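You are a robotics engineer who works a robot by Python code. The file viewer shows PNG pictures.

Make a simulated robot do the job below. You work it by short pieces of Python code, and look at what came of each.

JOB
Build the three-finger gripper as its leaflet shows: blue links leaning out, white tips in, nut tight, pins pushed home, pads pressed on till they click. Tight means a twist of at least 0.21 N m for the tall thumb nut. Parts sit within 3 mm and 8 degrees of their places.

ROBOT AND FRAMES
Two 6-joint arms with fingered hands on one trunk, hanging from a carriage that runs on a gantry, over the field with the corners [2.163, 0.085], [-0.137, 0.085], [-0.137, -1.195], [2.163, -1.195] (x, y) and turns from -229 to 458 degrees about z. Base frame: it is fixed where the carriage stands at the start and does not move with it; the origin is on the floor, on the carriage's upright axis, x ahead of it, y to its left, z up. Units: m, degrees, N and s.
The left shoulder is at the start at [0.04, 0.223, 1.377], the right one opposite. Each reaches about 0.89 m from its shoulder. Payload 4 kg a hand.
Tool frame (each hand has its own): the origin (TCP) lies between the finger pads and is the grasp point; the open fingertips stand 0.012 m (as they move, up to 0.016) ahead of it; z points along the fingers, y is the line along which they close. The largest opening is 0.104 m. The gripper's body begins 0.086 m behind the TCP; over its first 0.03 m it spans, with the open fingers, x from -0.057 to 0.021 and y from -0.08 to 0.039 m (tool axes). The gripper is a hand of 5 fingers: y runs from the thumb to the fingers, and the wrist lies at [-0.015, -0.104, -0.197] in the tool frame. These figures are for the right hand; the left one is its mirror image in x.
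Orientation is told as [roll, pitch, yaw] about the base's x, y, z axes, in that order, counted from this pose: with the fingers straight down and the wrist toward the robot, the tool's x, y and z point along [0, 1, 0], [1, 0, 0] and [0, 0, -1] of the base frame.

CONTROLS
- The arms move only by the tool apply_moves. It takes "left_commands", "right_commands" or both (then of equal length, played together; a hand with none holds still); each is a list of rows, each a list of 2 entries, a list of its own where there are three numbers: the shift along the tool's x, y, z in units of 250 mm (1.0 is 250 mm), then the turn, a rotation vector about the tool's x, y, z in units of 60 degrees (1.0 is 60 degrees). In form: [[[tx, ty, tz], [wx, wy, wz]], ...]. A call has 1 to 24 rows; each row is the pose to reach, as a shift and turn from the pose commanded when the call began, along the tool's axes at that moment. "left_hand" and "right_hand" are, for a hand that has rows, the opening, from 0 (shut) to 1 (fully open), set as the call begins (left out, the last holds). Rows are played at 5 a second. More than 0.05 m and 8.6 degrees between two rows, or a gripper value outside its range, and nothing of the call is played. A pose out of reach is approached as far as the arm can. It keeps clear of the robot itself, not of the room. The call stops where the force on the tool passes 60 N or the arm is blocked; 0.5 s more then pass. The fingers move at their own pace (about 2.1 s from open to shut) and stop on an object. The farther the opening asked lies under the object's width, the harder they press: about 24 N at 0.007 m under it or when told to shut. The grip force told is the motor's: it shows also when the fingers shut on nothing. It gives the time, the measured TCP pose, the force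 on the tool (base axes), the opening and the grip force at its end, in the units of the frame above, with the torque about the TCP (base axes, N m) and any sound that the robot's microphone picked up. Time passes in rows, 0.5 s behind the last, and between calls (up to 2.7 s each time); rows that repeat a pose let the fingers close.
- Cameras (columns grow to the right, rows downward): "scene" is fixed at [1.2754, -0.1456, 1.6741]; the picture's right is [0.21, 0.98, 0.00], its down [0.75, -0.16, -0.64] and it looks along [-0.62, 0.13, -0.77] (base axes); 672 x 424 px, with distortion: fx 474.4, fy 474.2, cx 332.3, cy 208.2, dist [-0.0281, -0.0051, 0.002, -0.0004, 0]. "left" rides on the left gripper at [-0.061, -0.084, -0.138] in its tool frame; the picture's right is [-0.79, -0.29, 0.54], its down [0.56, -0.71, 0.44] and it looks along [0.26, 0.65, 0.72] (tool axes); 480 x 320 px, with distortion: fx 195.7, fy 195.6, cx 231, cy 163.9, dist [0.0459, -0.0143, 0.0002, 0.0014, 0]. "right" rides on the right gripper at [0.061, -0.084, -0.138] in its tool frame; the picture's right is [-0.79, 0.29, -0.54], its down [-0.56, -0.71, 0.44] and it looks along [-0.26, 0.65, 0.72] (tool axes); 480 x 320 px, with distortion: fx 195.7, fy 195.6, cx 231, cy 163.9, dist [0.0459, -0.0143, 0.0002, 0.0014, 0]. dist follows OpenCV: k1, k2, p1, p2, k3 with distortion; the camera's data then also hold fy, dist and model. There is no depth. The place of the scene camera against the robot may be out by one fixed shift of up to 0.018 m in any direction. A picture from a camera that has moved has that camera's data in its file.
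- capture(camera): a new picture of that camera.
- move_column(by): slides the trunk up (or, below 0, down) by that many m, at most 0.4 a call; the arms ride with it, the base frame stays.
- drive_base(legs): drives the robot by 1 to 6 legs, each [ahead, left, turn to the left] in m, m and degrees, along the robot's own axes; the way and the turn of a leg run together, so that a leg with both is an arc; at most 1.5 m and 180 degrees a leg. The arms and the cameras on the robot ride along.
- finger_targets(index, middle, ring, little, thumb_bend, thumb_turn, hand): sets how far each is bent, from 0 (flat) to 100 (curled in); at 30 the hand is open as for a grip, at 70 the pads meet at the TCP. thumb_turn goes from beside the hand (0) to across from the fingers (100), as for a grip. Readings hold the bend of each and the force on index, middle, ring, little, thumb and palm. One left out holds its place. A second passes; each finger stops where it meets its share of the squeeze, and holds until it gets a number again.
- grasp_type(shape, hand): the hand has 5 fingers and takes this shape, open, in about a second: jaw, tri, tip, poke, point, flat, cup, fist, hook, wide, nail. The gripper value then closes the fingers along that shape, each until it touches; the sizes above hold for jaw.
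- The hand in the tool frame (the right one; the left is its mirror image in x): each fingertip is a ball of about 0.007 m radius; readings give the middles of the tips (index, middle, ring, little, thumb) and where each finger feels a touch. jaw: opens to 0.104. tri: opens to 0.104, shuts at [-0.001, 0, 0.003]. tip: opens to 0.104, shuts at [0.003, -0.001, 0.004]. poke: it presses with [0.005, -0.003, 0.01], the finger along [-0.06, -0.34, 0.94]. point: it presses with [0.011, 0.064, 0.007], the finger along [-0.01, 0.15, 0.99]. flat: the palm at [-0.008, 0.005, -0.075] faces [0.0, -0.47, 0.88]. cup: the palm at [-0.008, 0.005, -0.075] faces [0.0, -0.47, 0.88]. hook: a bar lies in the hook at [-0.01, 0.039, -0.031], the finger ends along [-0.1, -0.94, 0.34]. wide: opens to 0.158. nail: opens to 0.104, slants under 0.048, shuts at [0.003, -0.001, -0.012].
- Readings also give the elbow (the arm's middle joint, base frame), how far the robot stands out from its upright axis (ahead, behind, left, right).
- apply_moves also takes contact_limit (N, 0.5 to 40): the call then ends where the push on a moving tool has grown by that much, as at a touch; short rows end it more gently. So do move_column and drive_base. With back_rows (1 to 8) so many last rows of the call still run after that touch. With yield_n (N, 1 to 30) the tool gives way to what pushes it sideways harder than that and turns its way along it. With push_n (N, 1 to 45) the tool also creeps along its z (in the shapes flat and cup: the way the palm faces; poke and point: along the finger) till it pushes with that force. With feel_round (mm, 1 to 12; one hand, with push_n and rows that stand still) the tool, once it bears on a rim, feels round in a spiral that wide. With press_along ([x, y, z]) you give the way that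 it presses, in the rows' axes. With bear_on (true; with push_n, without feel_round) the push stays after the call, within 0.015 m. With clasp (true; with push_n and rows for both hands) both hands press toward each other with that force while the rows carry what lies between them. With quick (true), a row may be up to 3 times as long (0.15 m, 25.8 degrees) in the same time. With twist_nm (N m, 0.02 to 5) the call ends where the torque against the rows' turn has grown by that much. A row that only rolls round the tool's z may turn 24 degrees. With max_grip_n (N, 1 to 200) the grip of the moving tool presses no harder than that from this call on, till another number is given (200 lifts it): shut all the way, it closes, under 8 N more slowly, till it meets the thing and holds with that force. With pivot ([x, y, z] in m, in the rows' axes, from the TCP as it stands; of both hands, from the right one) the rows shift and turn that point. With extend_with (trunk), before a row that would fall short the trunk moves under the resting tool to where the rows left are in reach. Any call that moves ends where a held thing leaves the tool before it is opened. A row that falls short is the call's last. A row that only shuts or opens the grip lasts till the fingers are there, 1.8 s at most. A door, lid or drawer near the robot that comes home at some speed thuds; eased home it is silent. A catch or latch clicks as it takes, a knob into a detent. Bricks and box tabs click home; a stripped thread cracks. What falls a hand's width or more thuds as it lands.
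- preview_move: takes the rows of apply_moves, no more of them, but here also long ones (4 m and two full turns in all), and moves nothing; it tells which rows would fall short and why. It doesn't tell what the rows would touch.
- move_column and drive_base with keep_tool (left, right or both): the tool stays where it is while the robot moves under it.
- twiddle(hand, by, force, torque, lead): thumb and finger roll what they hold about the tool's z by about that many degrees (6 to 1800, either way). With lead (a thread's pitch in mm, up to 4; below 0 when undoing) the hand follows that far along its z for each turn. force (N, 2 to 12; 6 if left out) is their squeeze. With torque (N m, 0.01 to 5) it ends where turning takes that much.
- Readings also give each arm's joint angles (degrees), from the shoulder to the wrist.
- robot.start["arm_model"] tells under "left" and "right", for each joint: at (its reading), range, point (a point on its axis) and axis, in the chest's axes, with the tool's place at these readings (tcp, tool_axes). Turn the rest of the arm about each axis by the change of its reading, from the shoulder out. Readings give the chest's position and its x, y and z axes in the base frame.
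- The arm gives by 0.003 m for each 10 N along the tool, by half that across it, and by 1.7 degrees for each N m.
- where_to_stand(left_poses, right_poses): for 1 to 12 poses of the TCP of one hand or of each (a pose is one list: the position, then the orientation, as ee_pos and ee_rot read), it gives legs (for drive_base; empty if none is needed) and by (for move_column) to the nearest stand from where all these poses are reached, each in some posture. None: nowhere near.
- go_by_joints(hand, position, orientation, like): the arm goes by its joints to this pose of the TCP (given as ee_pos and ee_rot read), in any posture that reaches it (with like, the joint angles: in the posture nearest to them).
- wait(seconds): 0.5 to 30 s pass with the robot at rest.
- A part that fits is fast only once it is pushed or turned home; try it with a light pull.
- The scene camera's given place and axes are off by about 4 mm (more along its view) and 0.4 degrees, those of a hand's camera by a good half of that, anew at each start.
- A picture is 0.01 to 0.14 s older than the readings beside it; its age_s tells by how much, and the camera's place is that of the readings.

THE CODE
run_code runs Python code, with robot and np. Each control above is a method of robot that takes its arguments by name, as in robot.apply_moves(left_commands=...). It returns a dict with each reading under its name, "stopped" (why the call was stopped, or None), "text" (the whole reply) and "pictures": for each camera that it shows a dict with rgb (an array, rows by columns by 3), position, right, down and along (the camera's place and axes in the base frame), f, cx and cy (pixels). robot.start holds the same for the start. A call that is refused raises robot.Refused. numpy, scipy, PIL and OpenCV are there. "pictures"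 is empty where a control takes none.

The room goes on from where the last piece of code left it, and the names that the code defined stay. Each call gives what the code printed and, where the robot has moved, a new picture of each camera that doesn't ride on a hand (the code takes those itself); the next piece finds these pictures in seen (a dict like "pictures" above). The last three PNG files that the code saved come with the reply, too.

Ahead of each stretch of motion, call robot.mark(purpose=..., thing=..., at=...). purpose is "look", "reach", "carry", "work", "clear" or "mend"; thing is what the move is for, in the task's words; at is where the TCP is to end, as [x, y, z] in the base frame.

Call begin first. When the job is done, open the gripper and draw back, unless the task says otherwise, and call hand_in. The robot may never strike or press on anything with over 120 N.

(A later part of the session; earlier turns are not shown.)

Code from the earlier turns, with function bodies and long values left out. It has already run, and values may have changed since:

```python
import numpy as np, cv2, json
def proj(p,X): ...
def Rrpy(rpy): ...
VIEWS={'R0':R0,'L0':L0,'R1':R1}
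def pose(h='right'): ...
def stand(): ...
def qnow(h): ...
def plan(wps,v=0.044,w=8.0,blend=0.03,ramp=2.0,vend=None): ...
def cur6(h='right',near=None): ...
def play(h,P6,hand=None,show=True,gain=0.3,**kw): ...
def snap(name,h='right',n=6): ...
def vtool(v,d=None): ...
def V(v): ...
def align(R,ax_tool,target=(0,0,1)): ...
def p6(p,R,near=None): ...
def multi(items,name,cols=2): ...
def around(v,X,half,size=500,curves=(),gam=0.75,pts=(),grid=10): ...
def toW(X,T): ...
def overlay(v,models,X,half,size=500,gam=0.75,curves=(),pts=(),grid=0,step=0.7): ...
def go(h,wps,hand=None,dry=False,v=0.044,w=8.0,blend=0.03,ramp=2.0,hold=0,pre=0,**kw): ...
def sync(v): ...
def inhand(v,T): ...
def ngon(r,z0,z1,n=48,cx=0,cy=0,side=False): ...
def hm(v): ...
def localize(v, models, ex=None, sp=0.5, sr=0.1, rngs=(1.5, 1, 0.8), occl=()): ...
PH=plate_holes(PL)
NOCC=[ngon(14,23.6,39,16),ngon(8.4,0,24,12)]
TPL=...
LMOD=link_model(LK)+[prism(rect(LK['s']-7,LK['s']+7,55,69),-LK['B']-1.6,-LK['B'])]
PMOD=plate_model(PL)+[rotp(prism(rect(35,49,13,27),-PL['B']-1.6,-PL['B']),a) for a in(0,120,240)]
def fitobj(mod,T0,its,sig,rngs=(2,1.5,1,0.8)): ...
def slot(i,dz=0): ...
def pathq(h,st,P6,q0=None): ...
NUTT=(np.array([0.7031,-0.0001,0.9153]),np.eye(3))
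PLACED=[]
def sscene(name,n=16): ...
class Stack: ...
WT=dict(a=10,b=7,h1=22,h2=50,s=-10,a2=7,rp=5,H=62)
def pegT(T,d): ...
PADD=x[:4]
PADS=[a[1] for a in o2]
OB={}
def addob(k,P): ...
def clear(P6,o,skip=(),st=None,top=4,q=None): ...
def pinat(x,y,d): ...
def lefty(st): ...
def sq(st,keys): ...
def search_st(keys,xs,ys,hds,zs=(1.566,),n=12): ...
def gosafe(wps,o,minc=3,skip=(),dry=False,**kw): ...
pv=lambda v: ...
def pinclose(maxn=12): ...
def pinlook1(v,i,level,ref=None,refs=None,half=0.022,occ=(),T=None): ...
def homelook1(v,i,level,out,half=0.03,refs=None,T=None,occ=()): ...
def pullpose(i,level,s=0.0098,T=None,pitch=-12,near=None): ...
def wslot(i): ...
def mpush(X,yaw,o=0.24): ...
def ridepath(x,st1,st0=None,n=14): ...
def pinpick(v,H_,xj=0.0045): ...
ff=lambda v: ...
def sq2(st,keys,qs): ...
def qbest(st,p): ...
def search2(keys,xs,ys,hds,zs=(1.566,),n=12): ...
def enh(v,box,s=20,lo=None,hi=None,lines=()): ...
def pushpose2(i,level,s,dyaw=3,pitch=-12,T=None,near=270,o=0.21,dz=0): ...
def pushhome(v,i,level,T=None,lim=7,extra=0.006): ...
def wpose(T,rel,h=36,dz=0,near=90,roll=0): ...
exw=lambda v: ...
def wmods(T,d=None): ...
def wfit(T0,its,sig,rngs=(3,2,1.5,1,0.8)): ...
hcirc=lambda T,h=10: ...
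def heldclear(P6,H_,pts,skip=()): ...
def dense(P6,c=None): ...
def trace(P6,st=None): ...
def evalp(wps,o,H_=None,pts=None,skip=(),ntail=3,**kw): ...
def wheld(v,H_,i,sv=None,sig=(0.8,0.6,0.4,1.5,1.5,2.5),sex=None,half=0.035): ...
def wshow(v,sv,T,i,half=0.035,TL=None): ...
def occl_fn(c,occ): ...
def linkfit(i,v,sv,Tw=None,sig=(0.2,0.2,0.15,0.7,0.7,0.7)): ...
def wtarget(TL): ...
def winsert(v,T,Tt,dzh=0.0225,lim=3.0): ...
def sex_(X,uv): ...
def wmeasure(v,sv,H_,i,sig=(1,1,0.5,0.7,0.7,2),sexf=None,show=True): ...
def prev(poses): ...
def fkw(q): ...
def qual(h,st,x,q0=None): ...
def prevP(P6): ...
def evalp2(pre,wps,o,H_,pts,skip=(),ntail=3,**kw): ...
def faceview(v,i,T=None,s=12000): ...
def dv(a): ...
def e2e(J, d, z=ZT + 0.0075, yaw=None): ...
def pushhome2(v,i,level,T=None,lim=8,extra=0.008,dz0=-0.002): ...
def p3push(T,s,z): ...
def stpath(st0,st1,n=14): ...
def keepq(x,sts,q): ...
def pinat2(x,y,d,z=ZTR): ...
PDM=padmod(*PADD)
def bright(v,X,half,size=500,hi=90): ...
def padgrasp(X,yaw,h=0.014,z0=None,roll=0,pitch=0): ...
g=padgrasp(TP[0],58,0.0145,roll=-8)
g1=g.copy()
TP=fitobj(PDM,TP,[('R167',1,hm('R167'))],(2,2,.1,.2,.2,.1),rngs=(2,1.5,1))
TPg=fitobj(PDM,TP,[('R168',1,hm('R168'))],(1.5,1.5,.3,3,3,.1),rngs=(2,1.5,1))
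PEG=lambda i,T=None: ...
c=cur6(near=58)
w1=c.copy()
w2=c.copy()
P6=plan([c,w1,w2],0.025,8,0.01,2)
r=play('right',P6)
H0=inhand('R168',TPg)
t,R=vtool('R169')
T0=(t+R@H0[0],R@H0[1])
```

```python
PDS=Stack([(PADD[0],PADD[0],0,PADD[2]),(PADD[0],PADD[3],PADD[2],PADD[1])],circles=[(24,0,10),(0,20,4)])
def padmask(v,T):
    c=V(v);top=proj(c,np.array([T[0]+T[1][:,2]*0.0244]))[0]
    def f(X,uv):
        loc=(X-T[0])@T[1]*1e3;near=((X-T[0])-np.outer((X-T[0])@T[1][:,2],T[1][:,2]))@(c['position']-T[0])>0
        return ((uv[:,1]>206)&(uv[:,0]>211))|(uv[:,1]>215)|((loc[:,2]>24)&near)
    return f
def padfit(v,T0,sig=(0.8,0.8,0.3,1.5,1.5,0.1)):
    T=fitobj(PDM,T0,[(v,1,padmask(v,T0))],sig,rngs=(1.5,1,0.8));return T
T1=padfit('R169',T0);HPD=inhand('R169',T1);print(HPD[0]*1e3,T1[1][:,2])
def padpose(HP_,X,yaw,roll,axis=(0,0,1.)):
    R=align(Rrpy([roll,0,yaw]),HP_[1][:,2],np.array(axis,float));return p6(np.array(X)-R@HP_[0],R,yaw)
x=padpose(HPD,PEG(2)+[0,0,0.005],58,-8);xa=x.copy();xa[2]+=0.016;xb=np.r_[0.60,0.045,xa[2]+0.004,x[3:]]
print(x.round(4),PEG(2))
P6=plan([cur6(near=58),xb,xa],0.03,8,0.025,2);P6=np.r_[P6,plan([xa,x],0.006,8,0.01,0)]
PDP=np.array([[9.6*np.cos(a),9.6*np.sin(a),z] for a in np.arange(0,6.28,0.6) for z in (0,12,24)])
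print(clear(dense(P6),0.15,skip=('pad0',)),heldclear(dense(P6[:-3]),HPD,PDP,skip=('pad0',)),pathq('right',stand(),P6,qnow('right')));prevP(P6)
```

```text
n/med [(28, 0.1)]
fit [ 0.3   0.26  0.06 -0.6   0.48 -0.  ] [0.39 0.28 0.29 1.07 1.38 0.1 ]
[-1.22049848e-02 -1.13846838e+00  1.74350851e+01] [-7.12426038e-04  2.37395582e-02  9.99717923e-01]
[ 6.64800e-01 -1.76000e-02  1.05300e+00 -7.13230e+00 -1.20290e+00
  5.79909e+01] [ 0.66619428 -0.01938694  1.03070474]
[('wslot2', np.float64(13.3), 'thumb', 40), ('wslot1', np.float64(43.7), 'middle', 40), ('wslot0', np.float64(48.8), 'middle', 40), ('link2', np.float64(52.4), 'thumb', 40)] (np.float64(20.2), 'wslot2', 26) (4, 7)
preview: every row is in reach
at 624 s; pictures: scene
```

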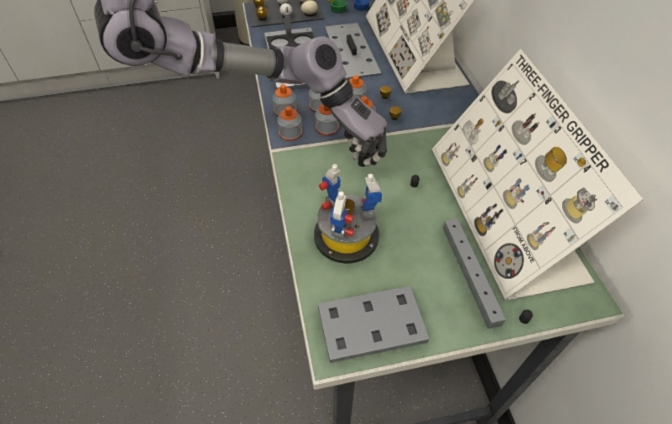

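```python
r=play('right',P6)
def padlook(v,sv,i,HP_,fitpad=True):
    t,R=vtool(v);T0=(t+R@HP_[0],R@HP_[1])
    localize(v,[(PMOD,TPL),(PH,TPL)],occl=[(NOCC,NUTT),([ngon(10,0,25,10)],T0)]+PLACED)
    t,R=vtool(v);T0=(t+R@HP_[0],R@HP_[1]);Tp=padfit(v,T0,(0.4,0.4,0.2,0.7,0.7,0.1)) if fitpad else T0
    occ=[([ngon(10.5,0,25,12)],Tp),(LMOD,slot(i))];W0=wslot(i);W0=(W0[0]-[0,0,0.001],W0[1])
    its=[(v,1,lambda X,uv:hm(v)(X,uv)|occl_fn(V(v),occ)(X,uv))]
    if sv: its.append((sv,0.7,lambda X,uv:occl_fn(V(sv),occ)(X,uv)))
    Tw=wfit(W0,its,(0.4,0.4,0.4,1.2,1.2,1.2),rngs=(1.5,1,0.8))
    top=toW(np.array([[0,0,WT['H']]]),pegT(Tw,WT))[0]
    print('peg top',(top*1e3).round(2),'vs nominal',((top-PEG(i))*1e3).round(2),'pad bottom - peg top',((Tp[0]-top)*1e3).round(2),'pad axis',np.degrees(Tp[1][:2,2]).round(1),'peg axis',np.degrees(Tw[1][:2,2]).round(1))
    ims=[overlay(v,[(PDM,Tp)]+wmods(Tw),top,0.03,750)]+([overlay(sv,[(PDM,Tp)]+wmods(Tw),top,0.03,750)] if sv else [])+[around(v,top,0.03,750,grid=0)]+([around(sv,top,0.03,750,grid=0)] if sv else [])
    multi(ims,'a.png',2);return Tp,Tw,top
snap('R170');sscene('S170')
Tp,Tw,top=padlook('R170','S170',2,HPD)
```

```text
t 626.5 stopped: None
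right pos [0.6649, -0.018, 1.0527] rot [-7.4, -1.0, 57.8] F [0.2, -0.2, 0.2] M [0.0, -0.01, 0.02] gap 0.0085 grip 22.2 [10.7, 12.1, 0.0, 0.1, 20.9, 0.0]
["right joints allow a turn about the tool's z of: [90.0, -180.0]"]
  meas-cmd mm [ 0.1 -0.4 -0.3]
n/med [(529, 0.21), (16, 0.2)]
R170 tool shift mm/deg [-0.22 -0.57 -0.06 -0.05  0.02 -0.  ] sd [0.28 0.25 0.42 0.09 0.09 0.1 ]
n/med [(28, 0.16)]
fit [ 0.07  0.03  0.02 -0.17  0.08 -0.  ] [0.28 0.21 0.19 0.62 0.68 0.1 ]
n/med [(107, 0.19), (12, 0.25), (103, 0.21), (18, 0.48)]
fit [ 0.11  0.12 -0.08 -0.58  0.59 -0.48] [0.33 0.29 0.3  0.45 0.55 0.67]
peg top [ 666.98  -18.72 1030.47] vs nominal [ 0.78  0.67 -0.23] pad bottom - peg top [-0.59 -0.86  5.7 ] pad axis [-0.   0.5] peg axis [0.6 0.6]
at 626 s; pictures: scene, a.png
```

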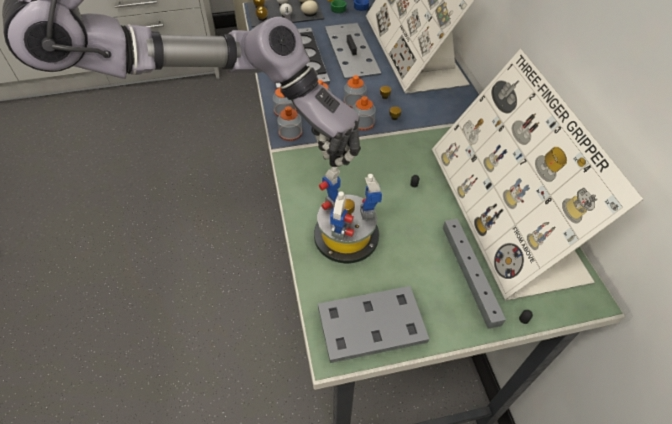

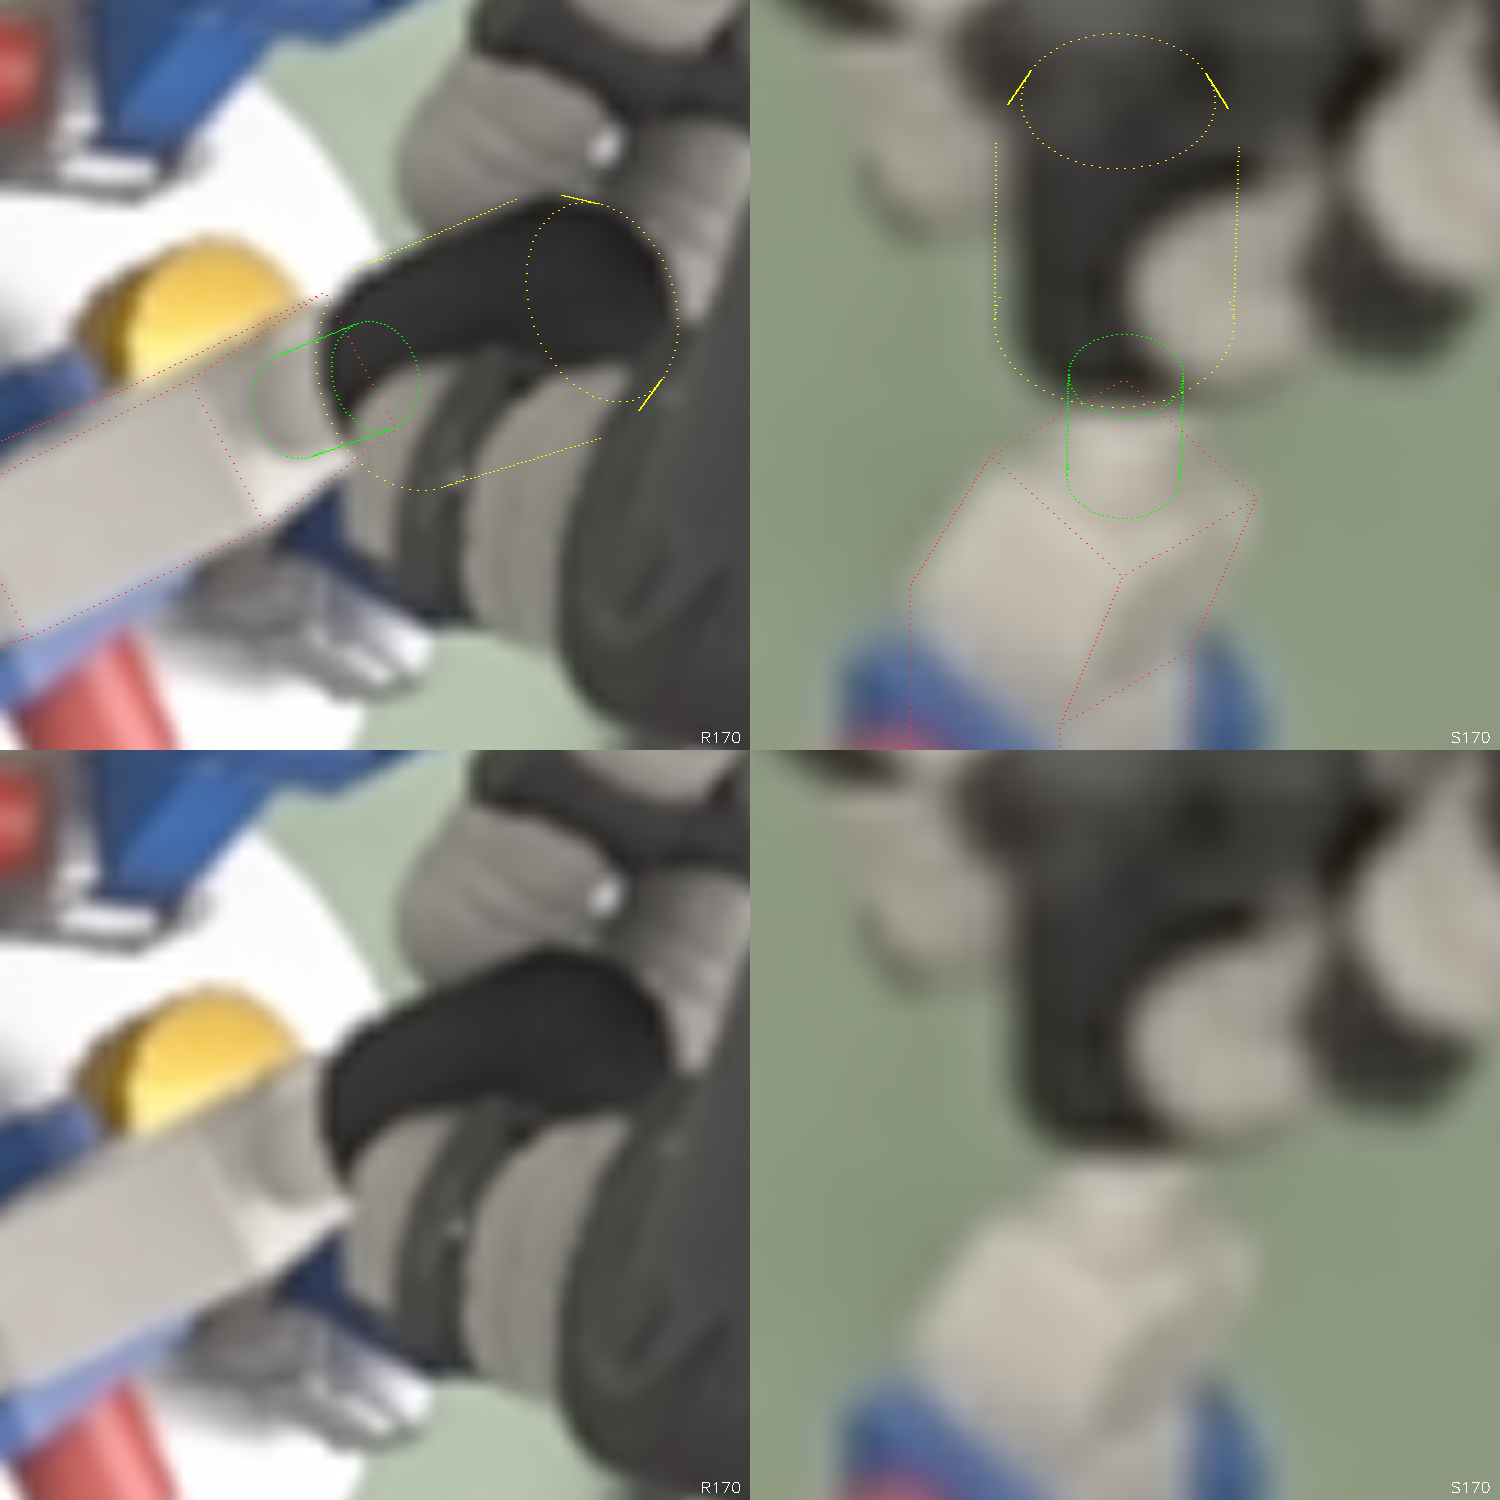

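```python
sync('R170');HPD=inhand('R170',Tp);c=cur6(near=58)
robot.mark(purpose='work',thing='pad',at=[float(c[0]),float(c[1]),float(c[2]-0.0175)])
a=c.copy();a[:3]+=[0.0005,0.0006,-0.003];b=a.copy();b[2]-=0.018
r=go('right',[a,b],v=0.0025,ramp=0,blend=0.0005,contact_limit=4)
print([l for l in r['text'].split('\n') if 'sound' in l or 'click' in l])
snap('R171');sscene('S171')
Tp,Tw2,top2=padlook('R171','S171',2,HPD)
```

```text
rows 9 ik err 0.0mm margin 24 maxdq 1 elbow z 1.33 qend [-41.   4. 109. -37. -52.  65.]
t 629.0 stopped: stopped in row 9 (right hand): the force on the tool changed by as much as was asked; the commanded pose now lies on the row's line, as far along as the tool got
right pos [0.6649, -0.0155, 1.0361] rot [-7.4, -0.9, 57.8] F [0.3, -0.4, 2.2] M [-0.02, 0.02, -0.02] gap 0.0086 grip 21.5 [10.9, 13.0, 0.0, 0.0, 21.9, 0.1]
["right joints allow a turn about the tool's z of: [100.0, -180.0]", 'heard: snap', "stopped in row 9 (right hand): the force on the tool changed by as much as was asked; the commanded pose now lies on the row's line, as far along as the tool got"]
[]
n/med [(464, 0.25), (16, 0.21)]
R171 tool shift mm/deg [-0.21 -0.84 -0.02 -0.06  0.02 -0.01] sd [0.26 0.24 0.43 0.09 0.09 0.1 ]
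n/med [(27, 0.08)]
fit [ 0.06  0.06  0.02 -0.17  0.05 -0.  ] [0.28 0.21 0.19 0.6  0.68 0.1 ]
n/med [(66, 0.18), (78, 0.21)]
fit [ 0.06  0.41  0.05 -1.39  0.55 -0.66] [0.34 0.31 0.33 0.59 0.67 0.75]
peg top [ 666.91  -17.57 1030.53] vs nominal [ 0.72  1.81 -0.17] pad bottom - peg top [ -0.08  -0.39 -12.  ] pad axis [0.1 0.8] peg axis [0.6 1.4]
at 629 s; pictures: scene, a.png
```

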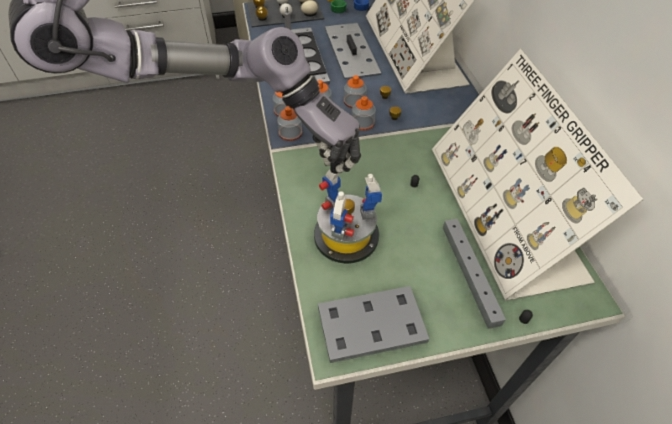

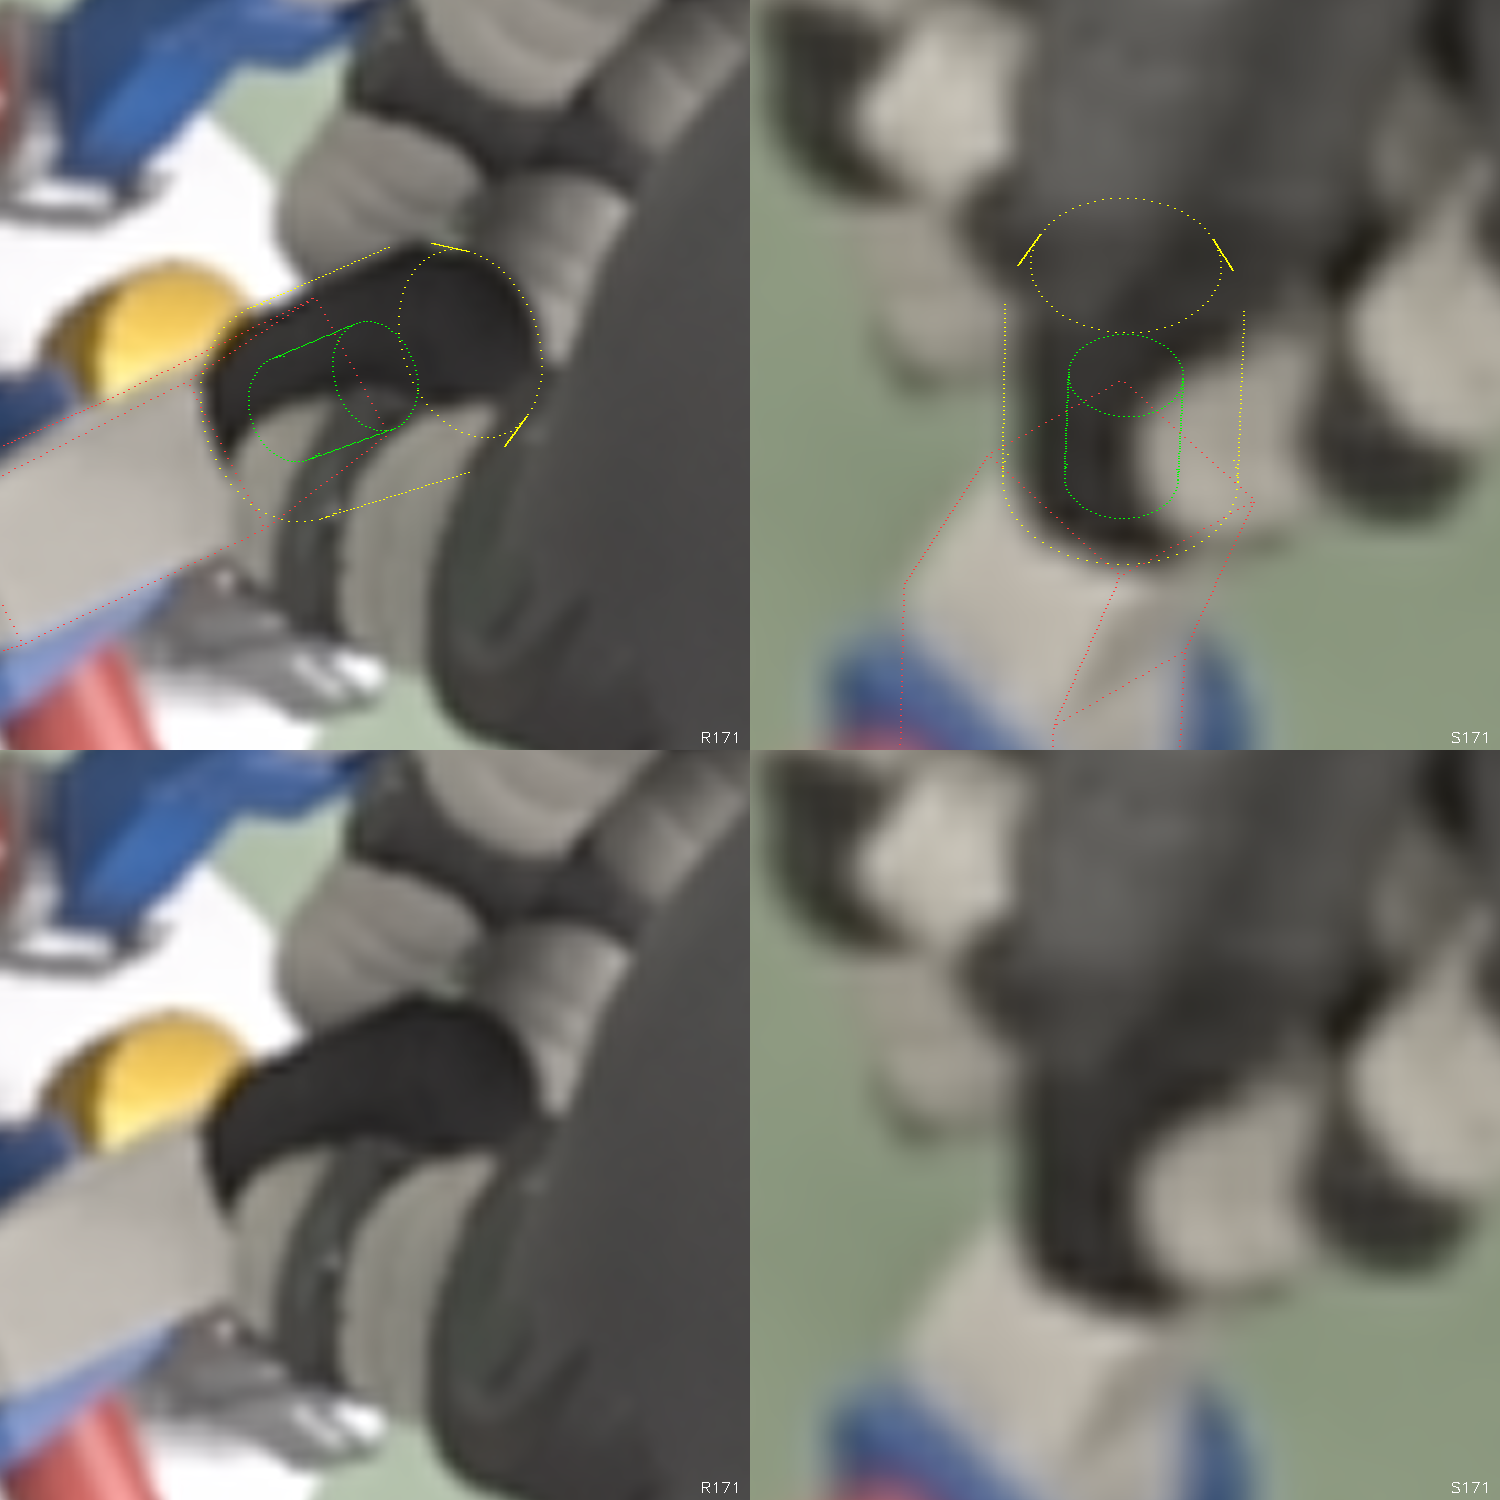

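```python
z0=pose('right')[0][2];c=cur6(near=58)
r=play('right',[c+[0,0,0.0007*k,0,0,0] for k in range(1,8)],gain=0,contact_limit=4.5)
print('rise mm',(pose('right')[0][2]-z0)*1e3)
snap('R172');sscene('S172')
Tp,Tw2,top2=padlook('R172','S172',2,HPD)
```

```text
t 630.7 stopped: None
right pos [0.6656, -0.0165, 1.0397] rot [-7.4, -1.0, 57.8] F [0.7, 0.8, -3.1] M [-0.02, -0.01, -0.04] gap 0.0079 grip 21.9 [11.2, 11.8, 0.1, 0.1, 20.4, 0.0]
["right joints allow a turn about the tool's z of: [90.0, -180.0]"]
  meas-cmd mm [ 0.7 -1.  -1.3]
rise mm 3.6000000000000476
n/med [(486, 0.2), (16, 0.2)]
R172 tool shift mm/deg [-0.25 -0.46 -0.08 -0.03  0.02  0.  ] sd [0.26 0.24 0.42 0.09 0.09 0.1 ]
n/med [(27, 0.08)]
fit [-0.03 -0.05 -0.    0.02  0.04 -0.  ] [0.28 0.21 0.19 0.61 0.67 0.1 ]
n/med [(56, 0.19), (85, 0.35)]
fit [-0.02  0.15 -0.   -0.52  0.04 -0.55] [0.35 0.32 0.36 0.55 0.74 0.75]
peg top [ 666.27  -18.75 1030.63] vs nominal [ 0.07  0.64 -0.07] pad bottom - peg top [ 0.32  0.05 -8.16] pad axis [0.1 0.5] peg axis [0.  0.5]
at 631 s; pictures: scene, a.png
```

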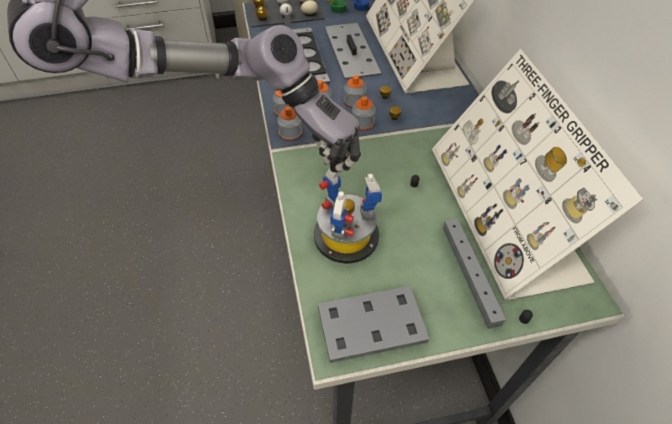

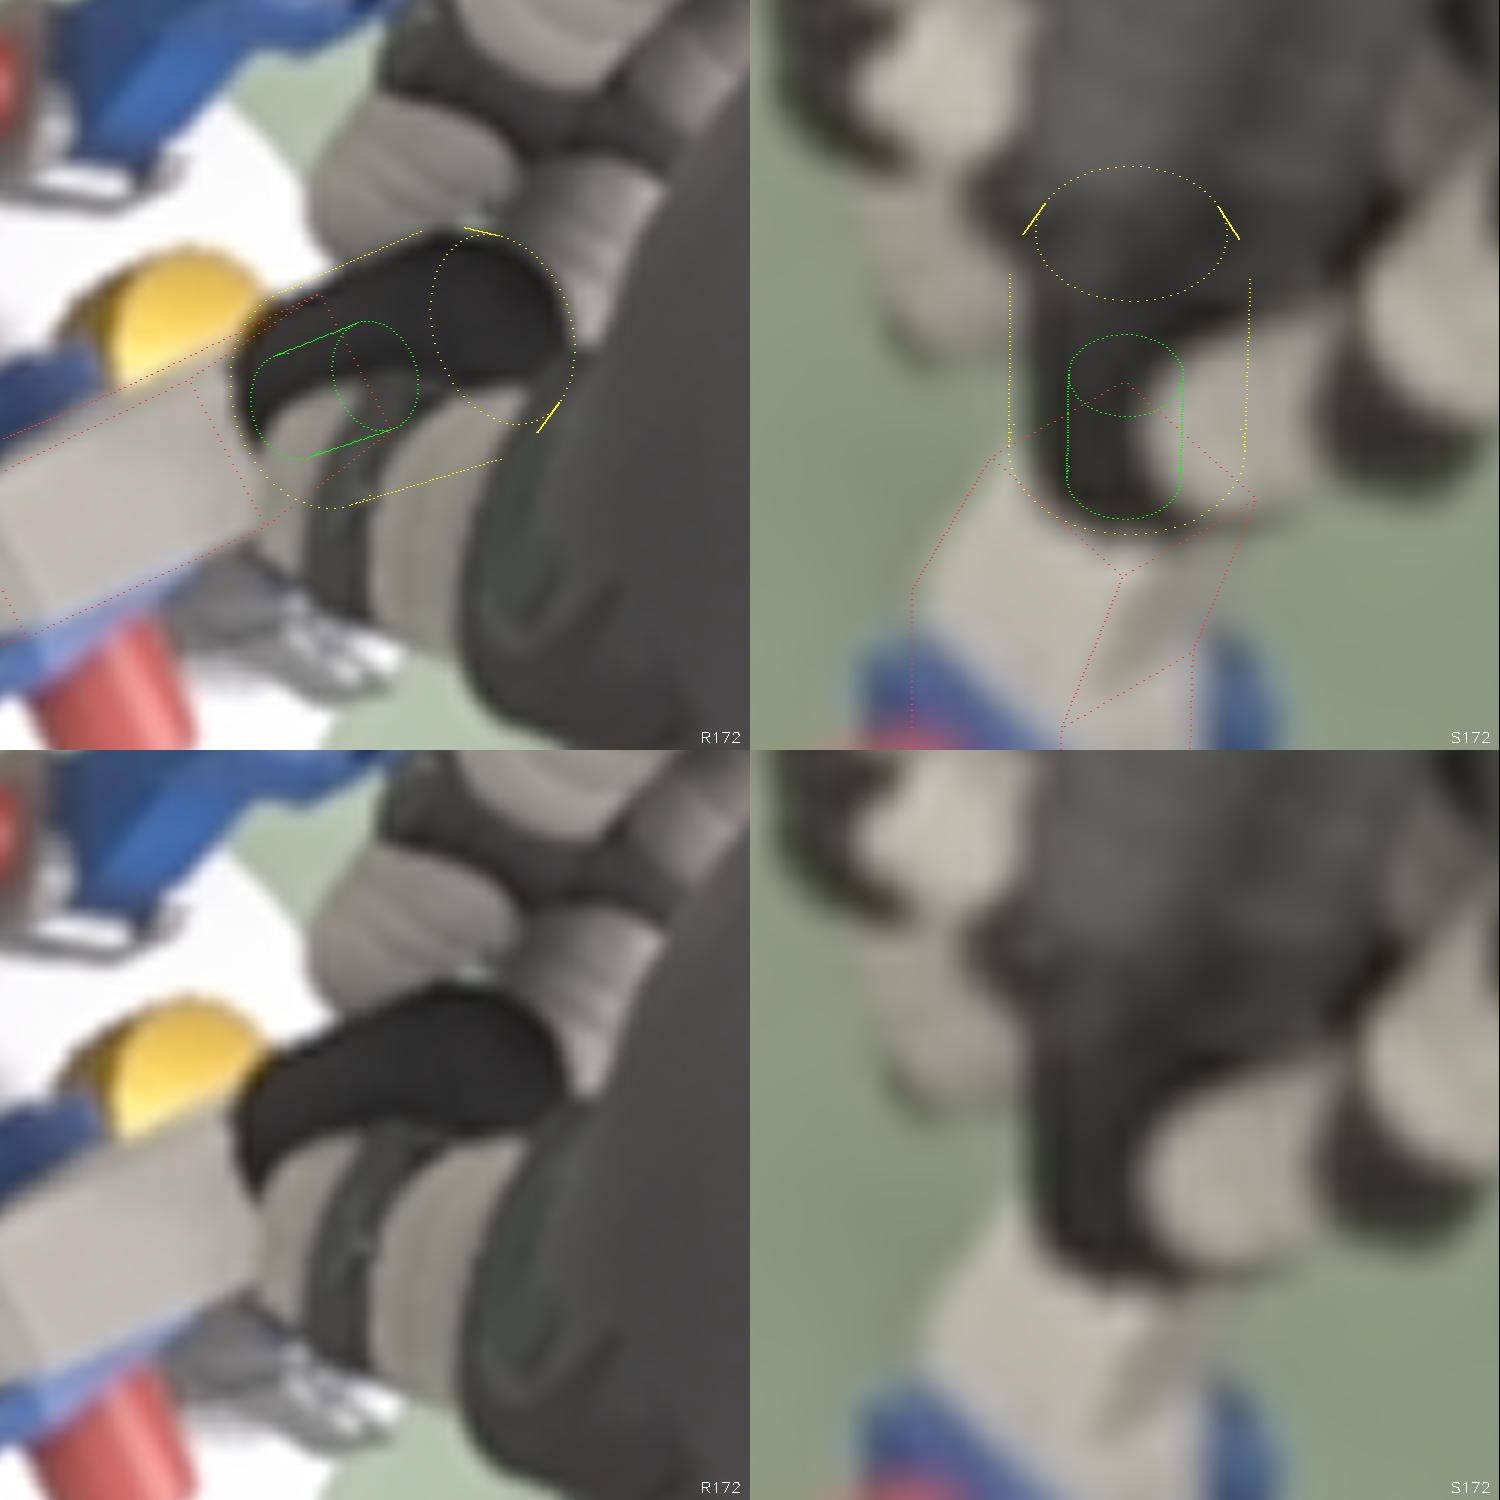

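```python
def wfit2(v,sv,i,Tp,dz):
    occ=[([ngon(10.5,0,25,12)],Tp),(LMOD,slot(i))];W0=wslot(i);W0=(W0[0]+[0,0,dz],W0[1])
    its=[(v,1,lambda X,uv:hm(v)(X,uv)|occl_fn(V(v),occ)(X,uv)),(sv,0.7,lambda X,uv:occl_fn(V(sv),occ)(X,uv))]
    return wfit(W0,its,(0.4,0.4,2,1.2,1.2,1.2),rngs=(2,1.5,1,0.8))
Tw3=wfit2('R172','S172',2,Tp,0.001);print((Tw3[0]-wslot(2)[0])*1e3)
X=wslot(2)[0]+[0,0,0.025]
multi([overlay('R171',wmods(Tw),X,0.04,500),overlay('R172',wmods(Tw),X,0.04,500),overlay('R172',wmods(Tw3),X,0.04,500),around('S170',X,0.04,500,grid=0),around('S171',X,0.04,500,grid=0),around('S172',X,0.04,500,grid=0)],'a.png',3)
```

```text
n/med [(74, 0.19), (92, 0.29)]
fit [ 0.23  0.35  0.83 -1.11  1.42 -0.69] [0.35 0.3  0.53 0.58 0.69 0.71]
[0.23411294 0.35424694 1.8255922 ]
at 631 s; pictures: a.png
```

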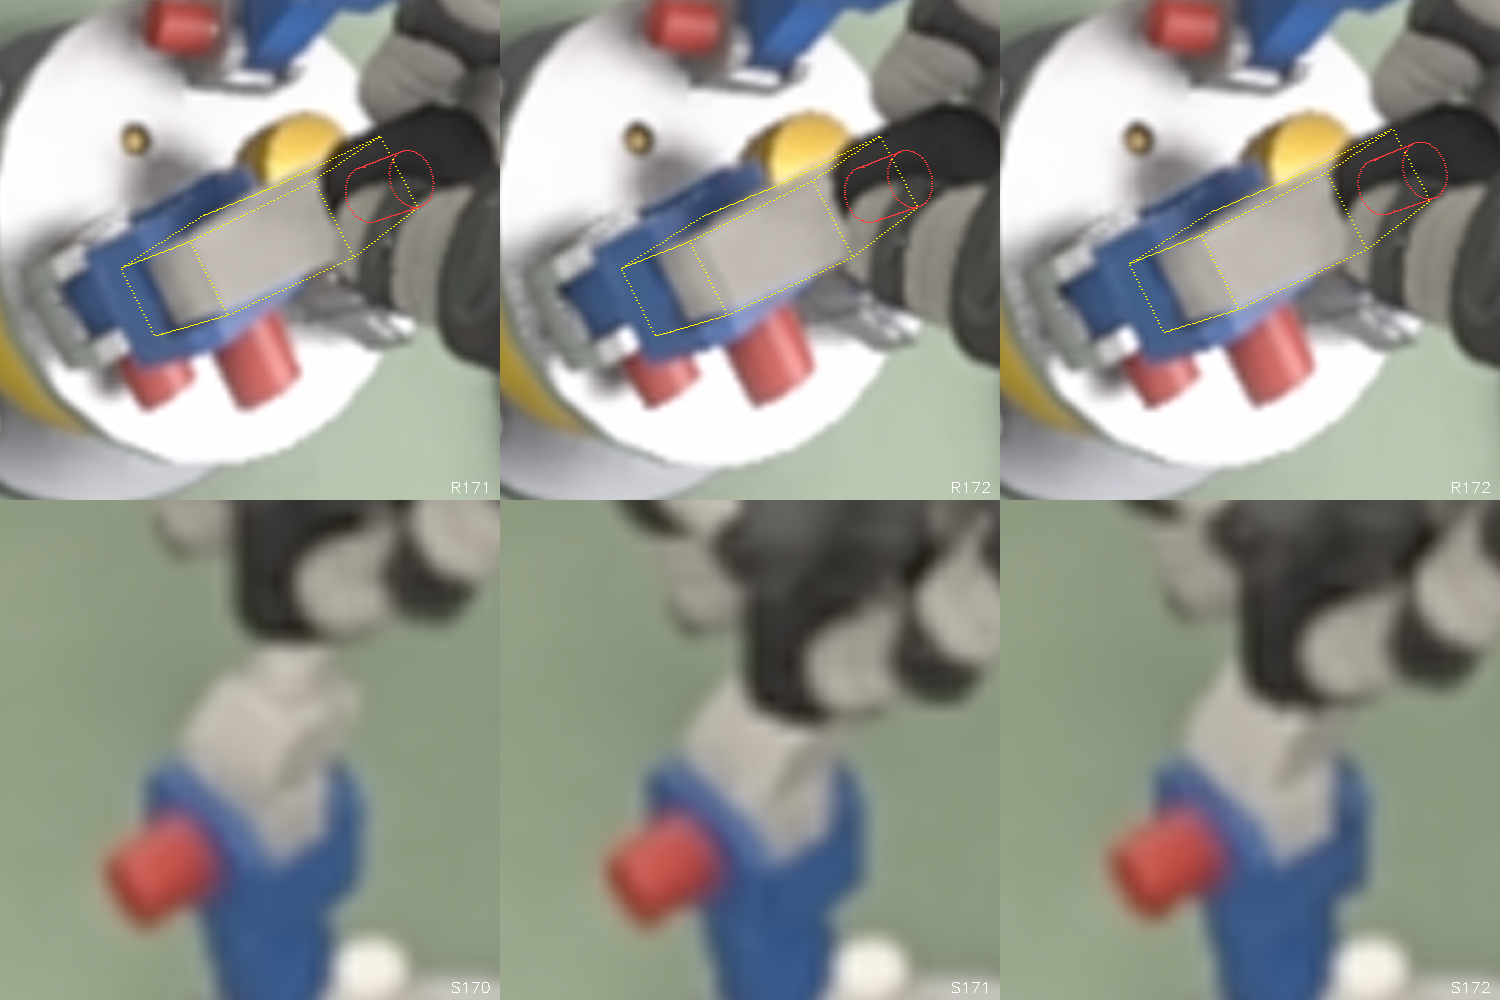

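```python
c=cur6(near=58)
robot.mark(purpose='clear',thing='pad',at=[float(c[0]),float(c[1]),float(c[2]+0.02)])
r=play('right',[c+[0,0,-z,0,0,0] for z in (0.002,0.004,0.0048)],gain=0)
r=play('right',[cur6(near=58)]*2,hand=0.33,gain=0)
PADON={2:(PEG(2)-[0,0,0.012],np.eye(3))};addob('padon2',toW(PDP,PADON[2]));OB.pop('pad0');PLACED.append(([ngon(10,0,25,10)],PADON[2]))
c=cur6(near=58)
for yaw in (45,55,65):
  for roll in (0,-8):
    g=padgrasp(PADS[1][0],yaw,0.0145,roll=roll);hov=g.copy();hov[2]+=0.027
    w1=c.copy();w1[2]+=0.036;w2=np.r_[0.625,0.07,1.07,roll,0,yaw];w3=hov.copy();w3[2]+=0.05;w3[1]-=0.01
    P6=plan([c,w1,w2,w3,hov,g],0.04,8,0.02,2)
    print(yaw,roll,pathq('right',stand(),P6,qnow('right')),qbest(stand(),g),[(a,float(b),c_) for a,b,c_,_ in clear(dense(P6),0.33,skip=('pad1',),top=3)])
```

```text
t 631.6 stopped: None
right pos [0.6646, -0.0162, 1.0359] rot [-7.3, -1.0, 57.9] F [-0.6, -0.5, 1.2] M [-0.01, 0.04, -0.02] gap 0.0079 grip 22.1 [11.4, 12.0, 0.0, 0.0, 21.1, 0.0]
["right joints allow a turn about the tool's z of: [100.0, -180.0]"]
  meas-cmd mm [-0.3 -0.7 -0.3]
t 633.1 stopped: None
right pos [0.6646, -0.0163, 1.0355] rot [-7.3, -1.0, 57.8] F [0.1, -0.1, -0.1] M [-0.02, -0.01, 0.01] gap 0.0358 grip 0.0 [0.1, 0.0, 0.1, 0.1, 0.0, 0.1]
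["right joints allow a turn about the tool's z of: [100.0, -180.0]"]
  meas-cmd mm [-0.3 -0.8 -0.7]
45 0 (7, 14) 7 [('padon2', 6.9, 'thumb'), ('table', 12.7, 'middle'), ('wslot2', 16.9, 'thumb')]
45 -8 (2, 15) 2 [('padon2', 6.9, 'thumb'), ('table', 11.6, 'index'), ('wslot2', 16.9, 'thumb')]
55 0 (9, 14) 9 [('padon2', 6.9, 'thumb'), ('table', 12.7, 'middle'), ('wslot2', 16.9, 'thumb')]
55 -8 (5, 14) 5 [('padon2', 6.9, 'thumb'), ('table', 11.6, 'index'), ('wslot2', 16.9, 'thumb')]
65 0 (9, 14) 9 [('padon2', 6.9, 'thumb'), ('table', 12.7, 'middle'), ('wslot2', 16.9, 'thumb')]
65 -8 (8, 14) 8 [('padon2', 6.9, 'thumb'), ('table', 11.6, 'index'), ('wslot2', 16.9, 'thumb')]
at 633 s; pictures: scene
```

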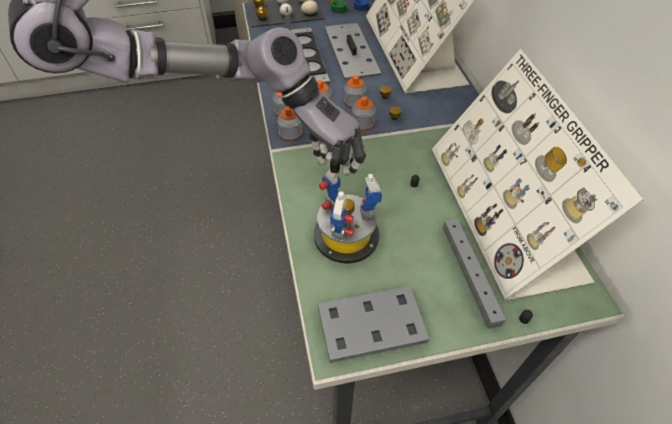

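```python
g=padgrasp(PADS[1][0],58,0.0145);hov=g.copy();hov[2]+=0.027
w1=c.copy();w1[2]+=0.036;w2=np.r_[0.625,0.07,1.07,0,0,58];w3=hov.copy();w3[2]+=0.05;w3[1]-=0.01
Pa=plan([c,w1],0.018,8,0.02,1);Pb=plan([w1,w2,w3,hov],0.04,8,0.03,2)
print(clear(dense(Pb),0.33,st=stand()));assert prevP(np.r_[Pa,Pb,[g]])
r=play('right',Pa);snap('R173')
robot.mark(purpose='reach',thing='pad',at=[float(x_) for x_ in g[:3]])
r=play('right',Pb)
snap('R174');sscene('S174')
TP=fitobj(PDM,PADS[1],[('R174',1,hm('R174'))],(3,3,.1,.2,.2,.1),rngs=(3,2,1.5,1));print(TP[0]*1e3)
multi([overlay('R174',[(PDM,TP)],TP[0]+[0,0,0.012],0.04,750),overlay('R173',[(PDM,PADON[2])],PADON[2][0],0.04,750),overlay('S174',[(PDM,PADON[2])],PADON[2][0],0.04,750),around('S174',PADON[2][0],0.04,750,grid=0)],'a.png',2)
```

```text
[('pad1', np.float64(16.1), 'middle', 36), ('padon2', np.float64(20.9), 'thumb', 0), ('wslot2', np.float64(32.7), 'thumb', 0), ('table', np.float64(39.7), 'middle', 36)]
preview: every row is in reach
t 634.1 stopped: None
right pos [0.666, -0.0164, 1.0718] rot [-7.3, -1.0, 57.8] F [0.6, 0.7, -0.2] M [0.02, -0.02, -0.01] gap 0.0358 grip 0.1 [0.0, 0.0, 0.1, 0.1, 0.0, 0.0]
["right joints allow a turn about the tool's z of: [90.0, -180.0]"]
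  meas-cmd mm [ 1.1 -0.9 -0.4]
t 636.5 stopped: None
right pos [0.5896, 0.1873, 0.8958] rot [0.0, 0.0, 58.2] F [-0.1, 0.3, 0.0] M [0.01, 0.0, -0.01] gap 0.0358 grip 0.0 [0.0, 0.0, 0.0, 0.1, 0.1, 0.1]
["right joints allow a turn about the tool's z of: [60.0, -20.0]"]
  meas-cmd mm [-0.2  0.7 -0.5]
n/med [(44, 0.12)]
fit [-0.13 -0.76  0.    0.    0.    0.  ] [0.21 0.2  0.1  0.2  0.2  0.1 ]
[591.58925775 185.76030176 850.8009119 ]
at 636 s; pictures: scene, a.png
```

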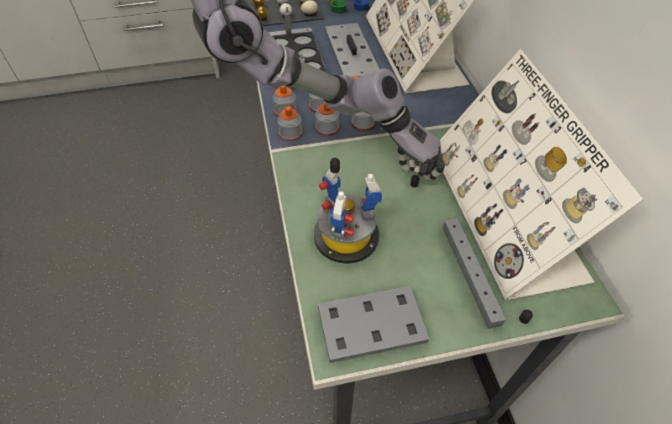

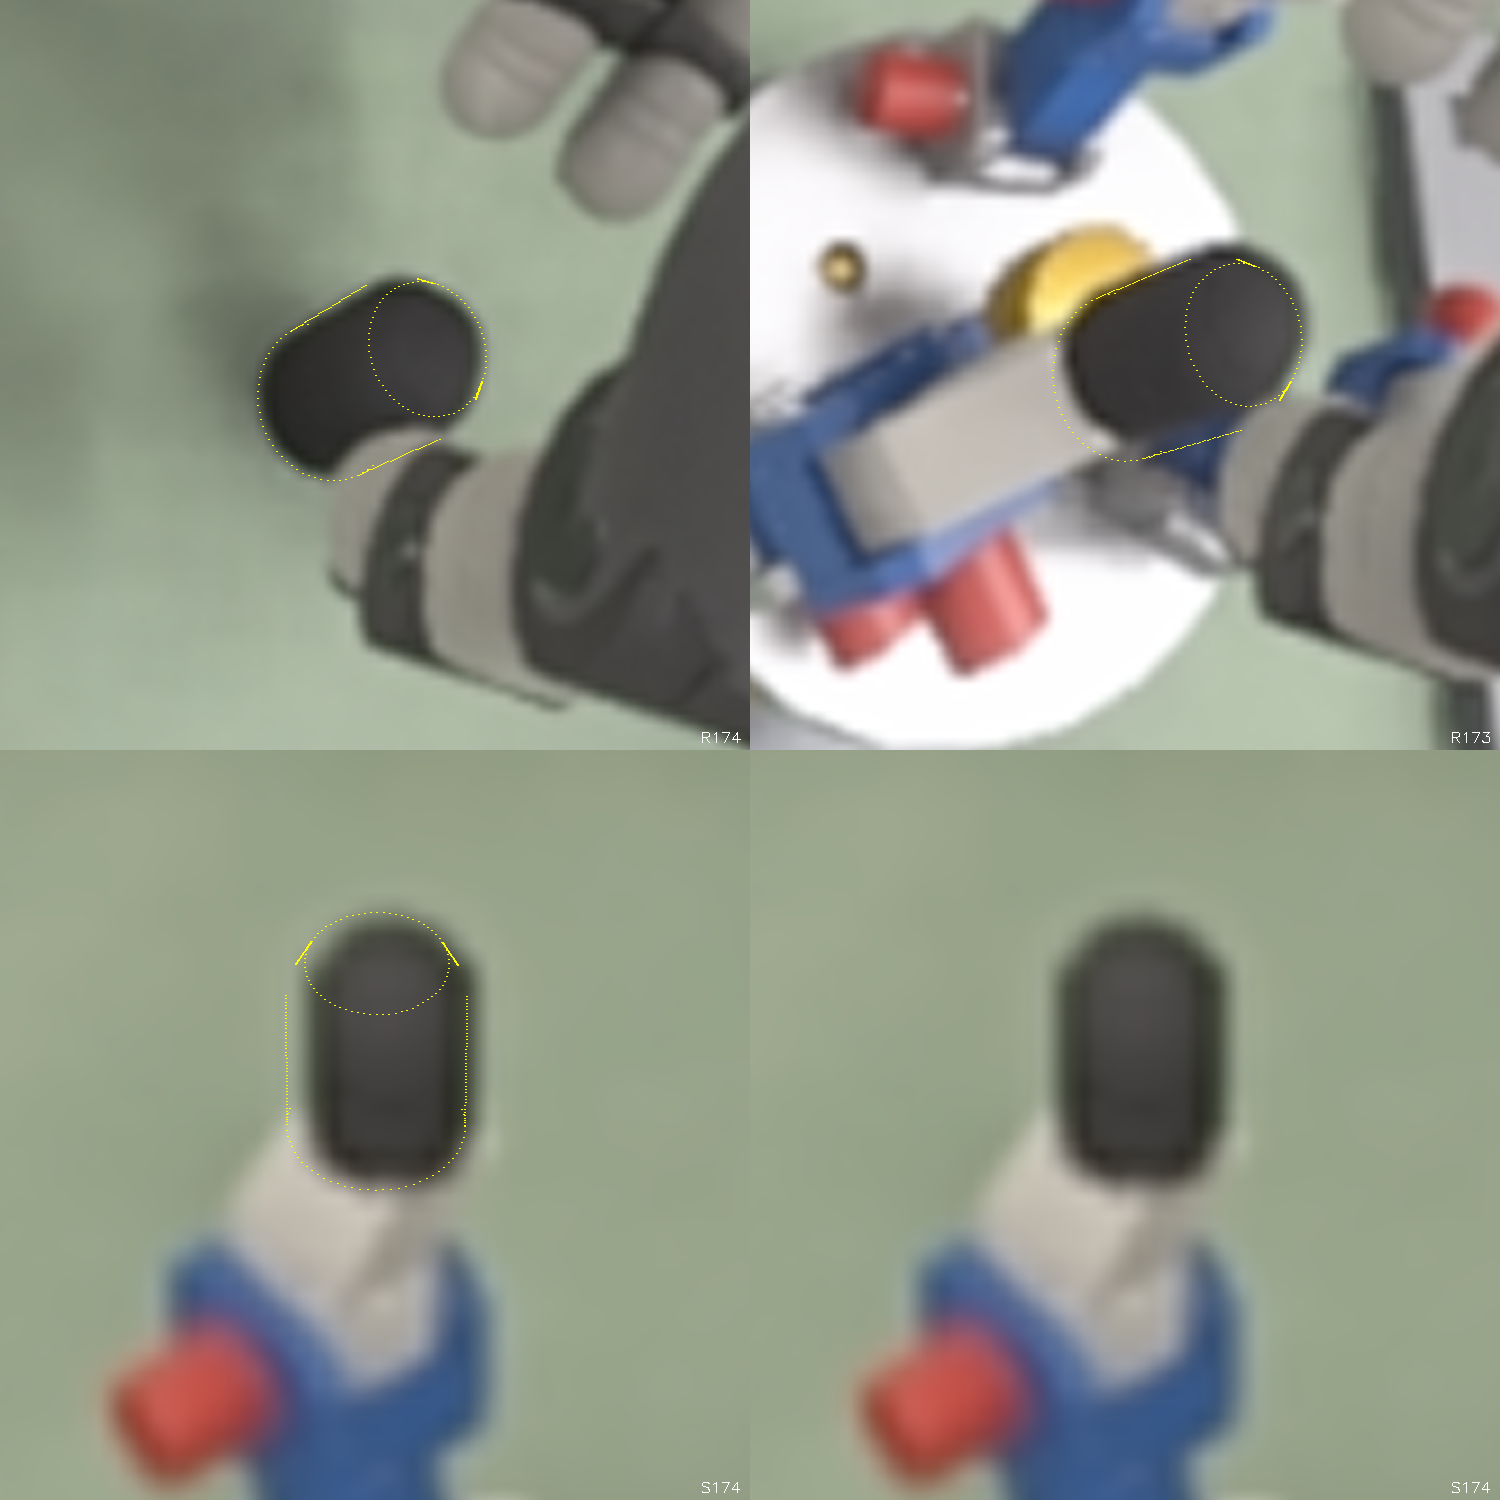

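```python
sync('R174');g=padgrasp(TP[0],58,0.0145);g1=g.copy();g1[2]+=0.018
r=gosafe([g1,g],0.33,skip=('pad1',),v=0.01,ramp=1,blend=0.005)
snap('R175')
TP=fitobj(PDM,TP,[('R175',1,hm('R175'))],(2,2,.1,.2,.2,.1),rngs=(2,1.5,1))
t,R=vtool('R175');e=R.T@(TP[0]+[0,0,0.0145]-t);print('pad axis at grip height in tool',(e*1e3).round(2))
assert np.abs(e-[-0.0017,0,0.004]).max()<0.004
sync('R175');c=cur6(near=58);c[:3]+=Rrpy(c[3:])@(e-np.array([-0.0016,0.0,0.004]))*0.9
r=play('right',[c]*5,hand=0,max_grip_n=22,gain=0);print(np.array(r['right_fingertips'])[[0,1,4]]*1e3)
snap('R176')
TPg=padfit('R176',TP,(1.5,1.5,.3,2,2,.1));print(TPg[0]*1e3)
multi([overlay('R176',[(PDM,TPg)],TP[0]+[0,0,0.012],0.03,700),around('R176',TP[0]+[0,0,0.012],0.03,700,grid=0)],'a.png',2)
```

```text
clear [('table', 12.7, 'middle', 3), ('leaflet', 47.8, 'index', 3), ('pinU1', 87.1, 'palm', 3), ('rack', 91.0, 'little', 3)]
rows 4 ik err 0.0mm margin 25 maxdq 4 elbow z 1.27 qend [  5.   2.  39. -56. -28.  92.]
t 637.6 stopped: None
right pos [0.5906, 0.1855, 0.869] rot [0.1, -0.1, 58.2] F [-0.5, 0.4, 0.8] M [-0.02, 0.0, 0.02] gap 0.0358 grip 0.0 [0.1, 0.1, 0.0, 0.0, 0.0, 0.1]
["right joints allow a turn about the tool's z of: [40.0, -20.0]"]
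  meas-cmd mm [ 1.  -0.3 -0.3]
n/med [(46, 0.12)]
fit [ 0.    0.63  0.   -0.01  0.    0.  ] [0.25 0.14 0.1  0.2  0.2  0.1 ]
pad axis at grip height in tool [-1.23  1.5   3.84]
t 639.1 stopped: None
right pos [0.591, 0.1868, 0.8702] rot [0.0, 0.0, 58.2] F [-0.3, -0.5, 0.8] M [0.03, -0.02, 0.0] gap 0.0087 grip 14.6 [3.2, 3.4, 0.0, 0.1, 6.4, 0.0]
["right joints allow a turn about the tool's z of: [40.0, -20.0]"]
  meas-cmd mm [ 0.8 -0.3  0.9]
[[  6.3   9.3   4.7]
 [-10.2  10.5   3.6]
 [ -1.  -17.1   2.2]]
n/med [(10, 0.26)]
fit [-0.57 -0.26 -0.02  0.12 -0.38  0.  ] [0.56 0.66 0.3  1.93 1.75 0.1 ]
[591.01737512 186.13050889 850.77965066]
at 639 s; pictures: scene, a.png
```

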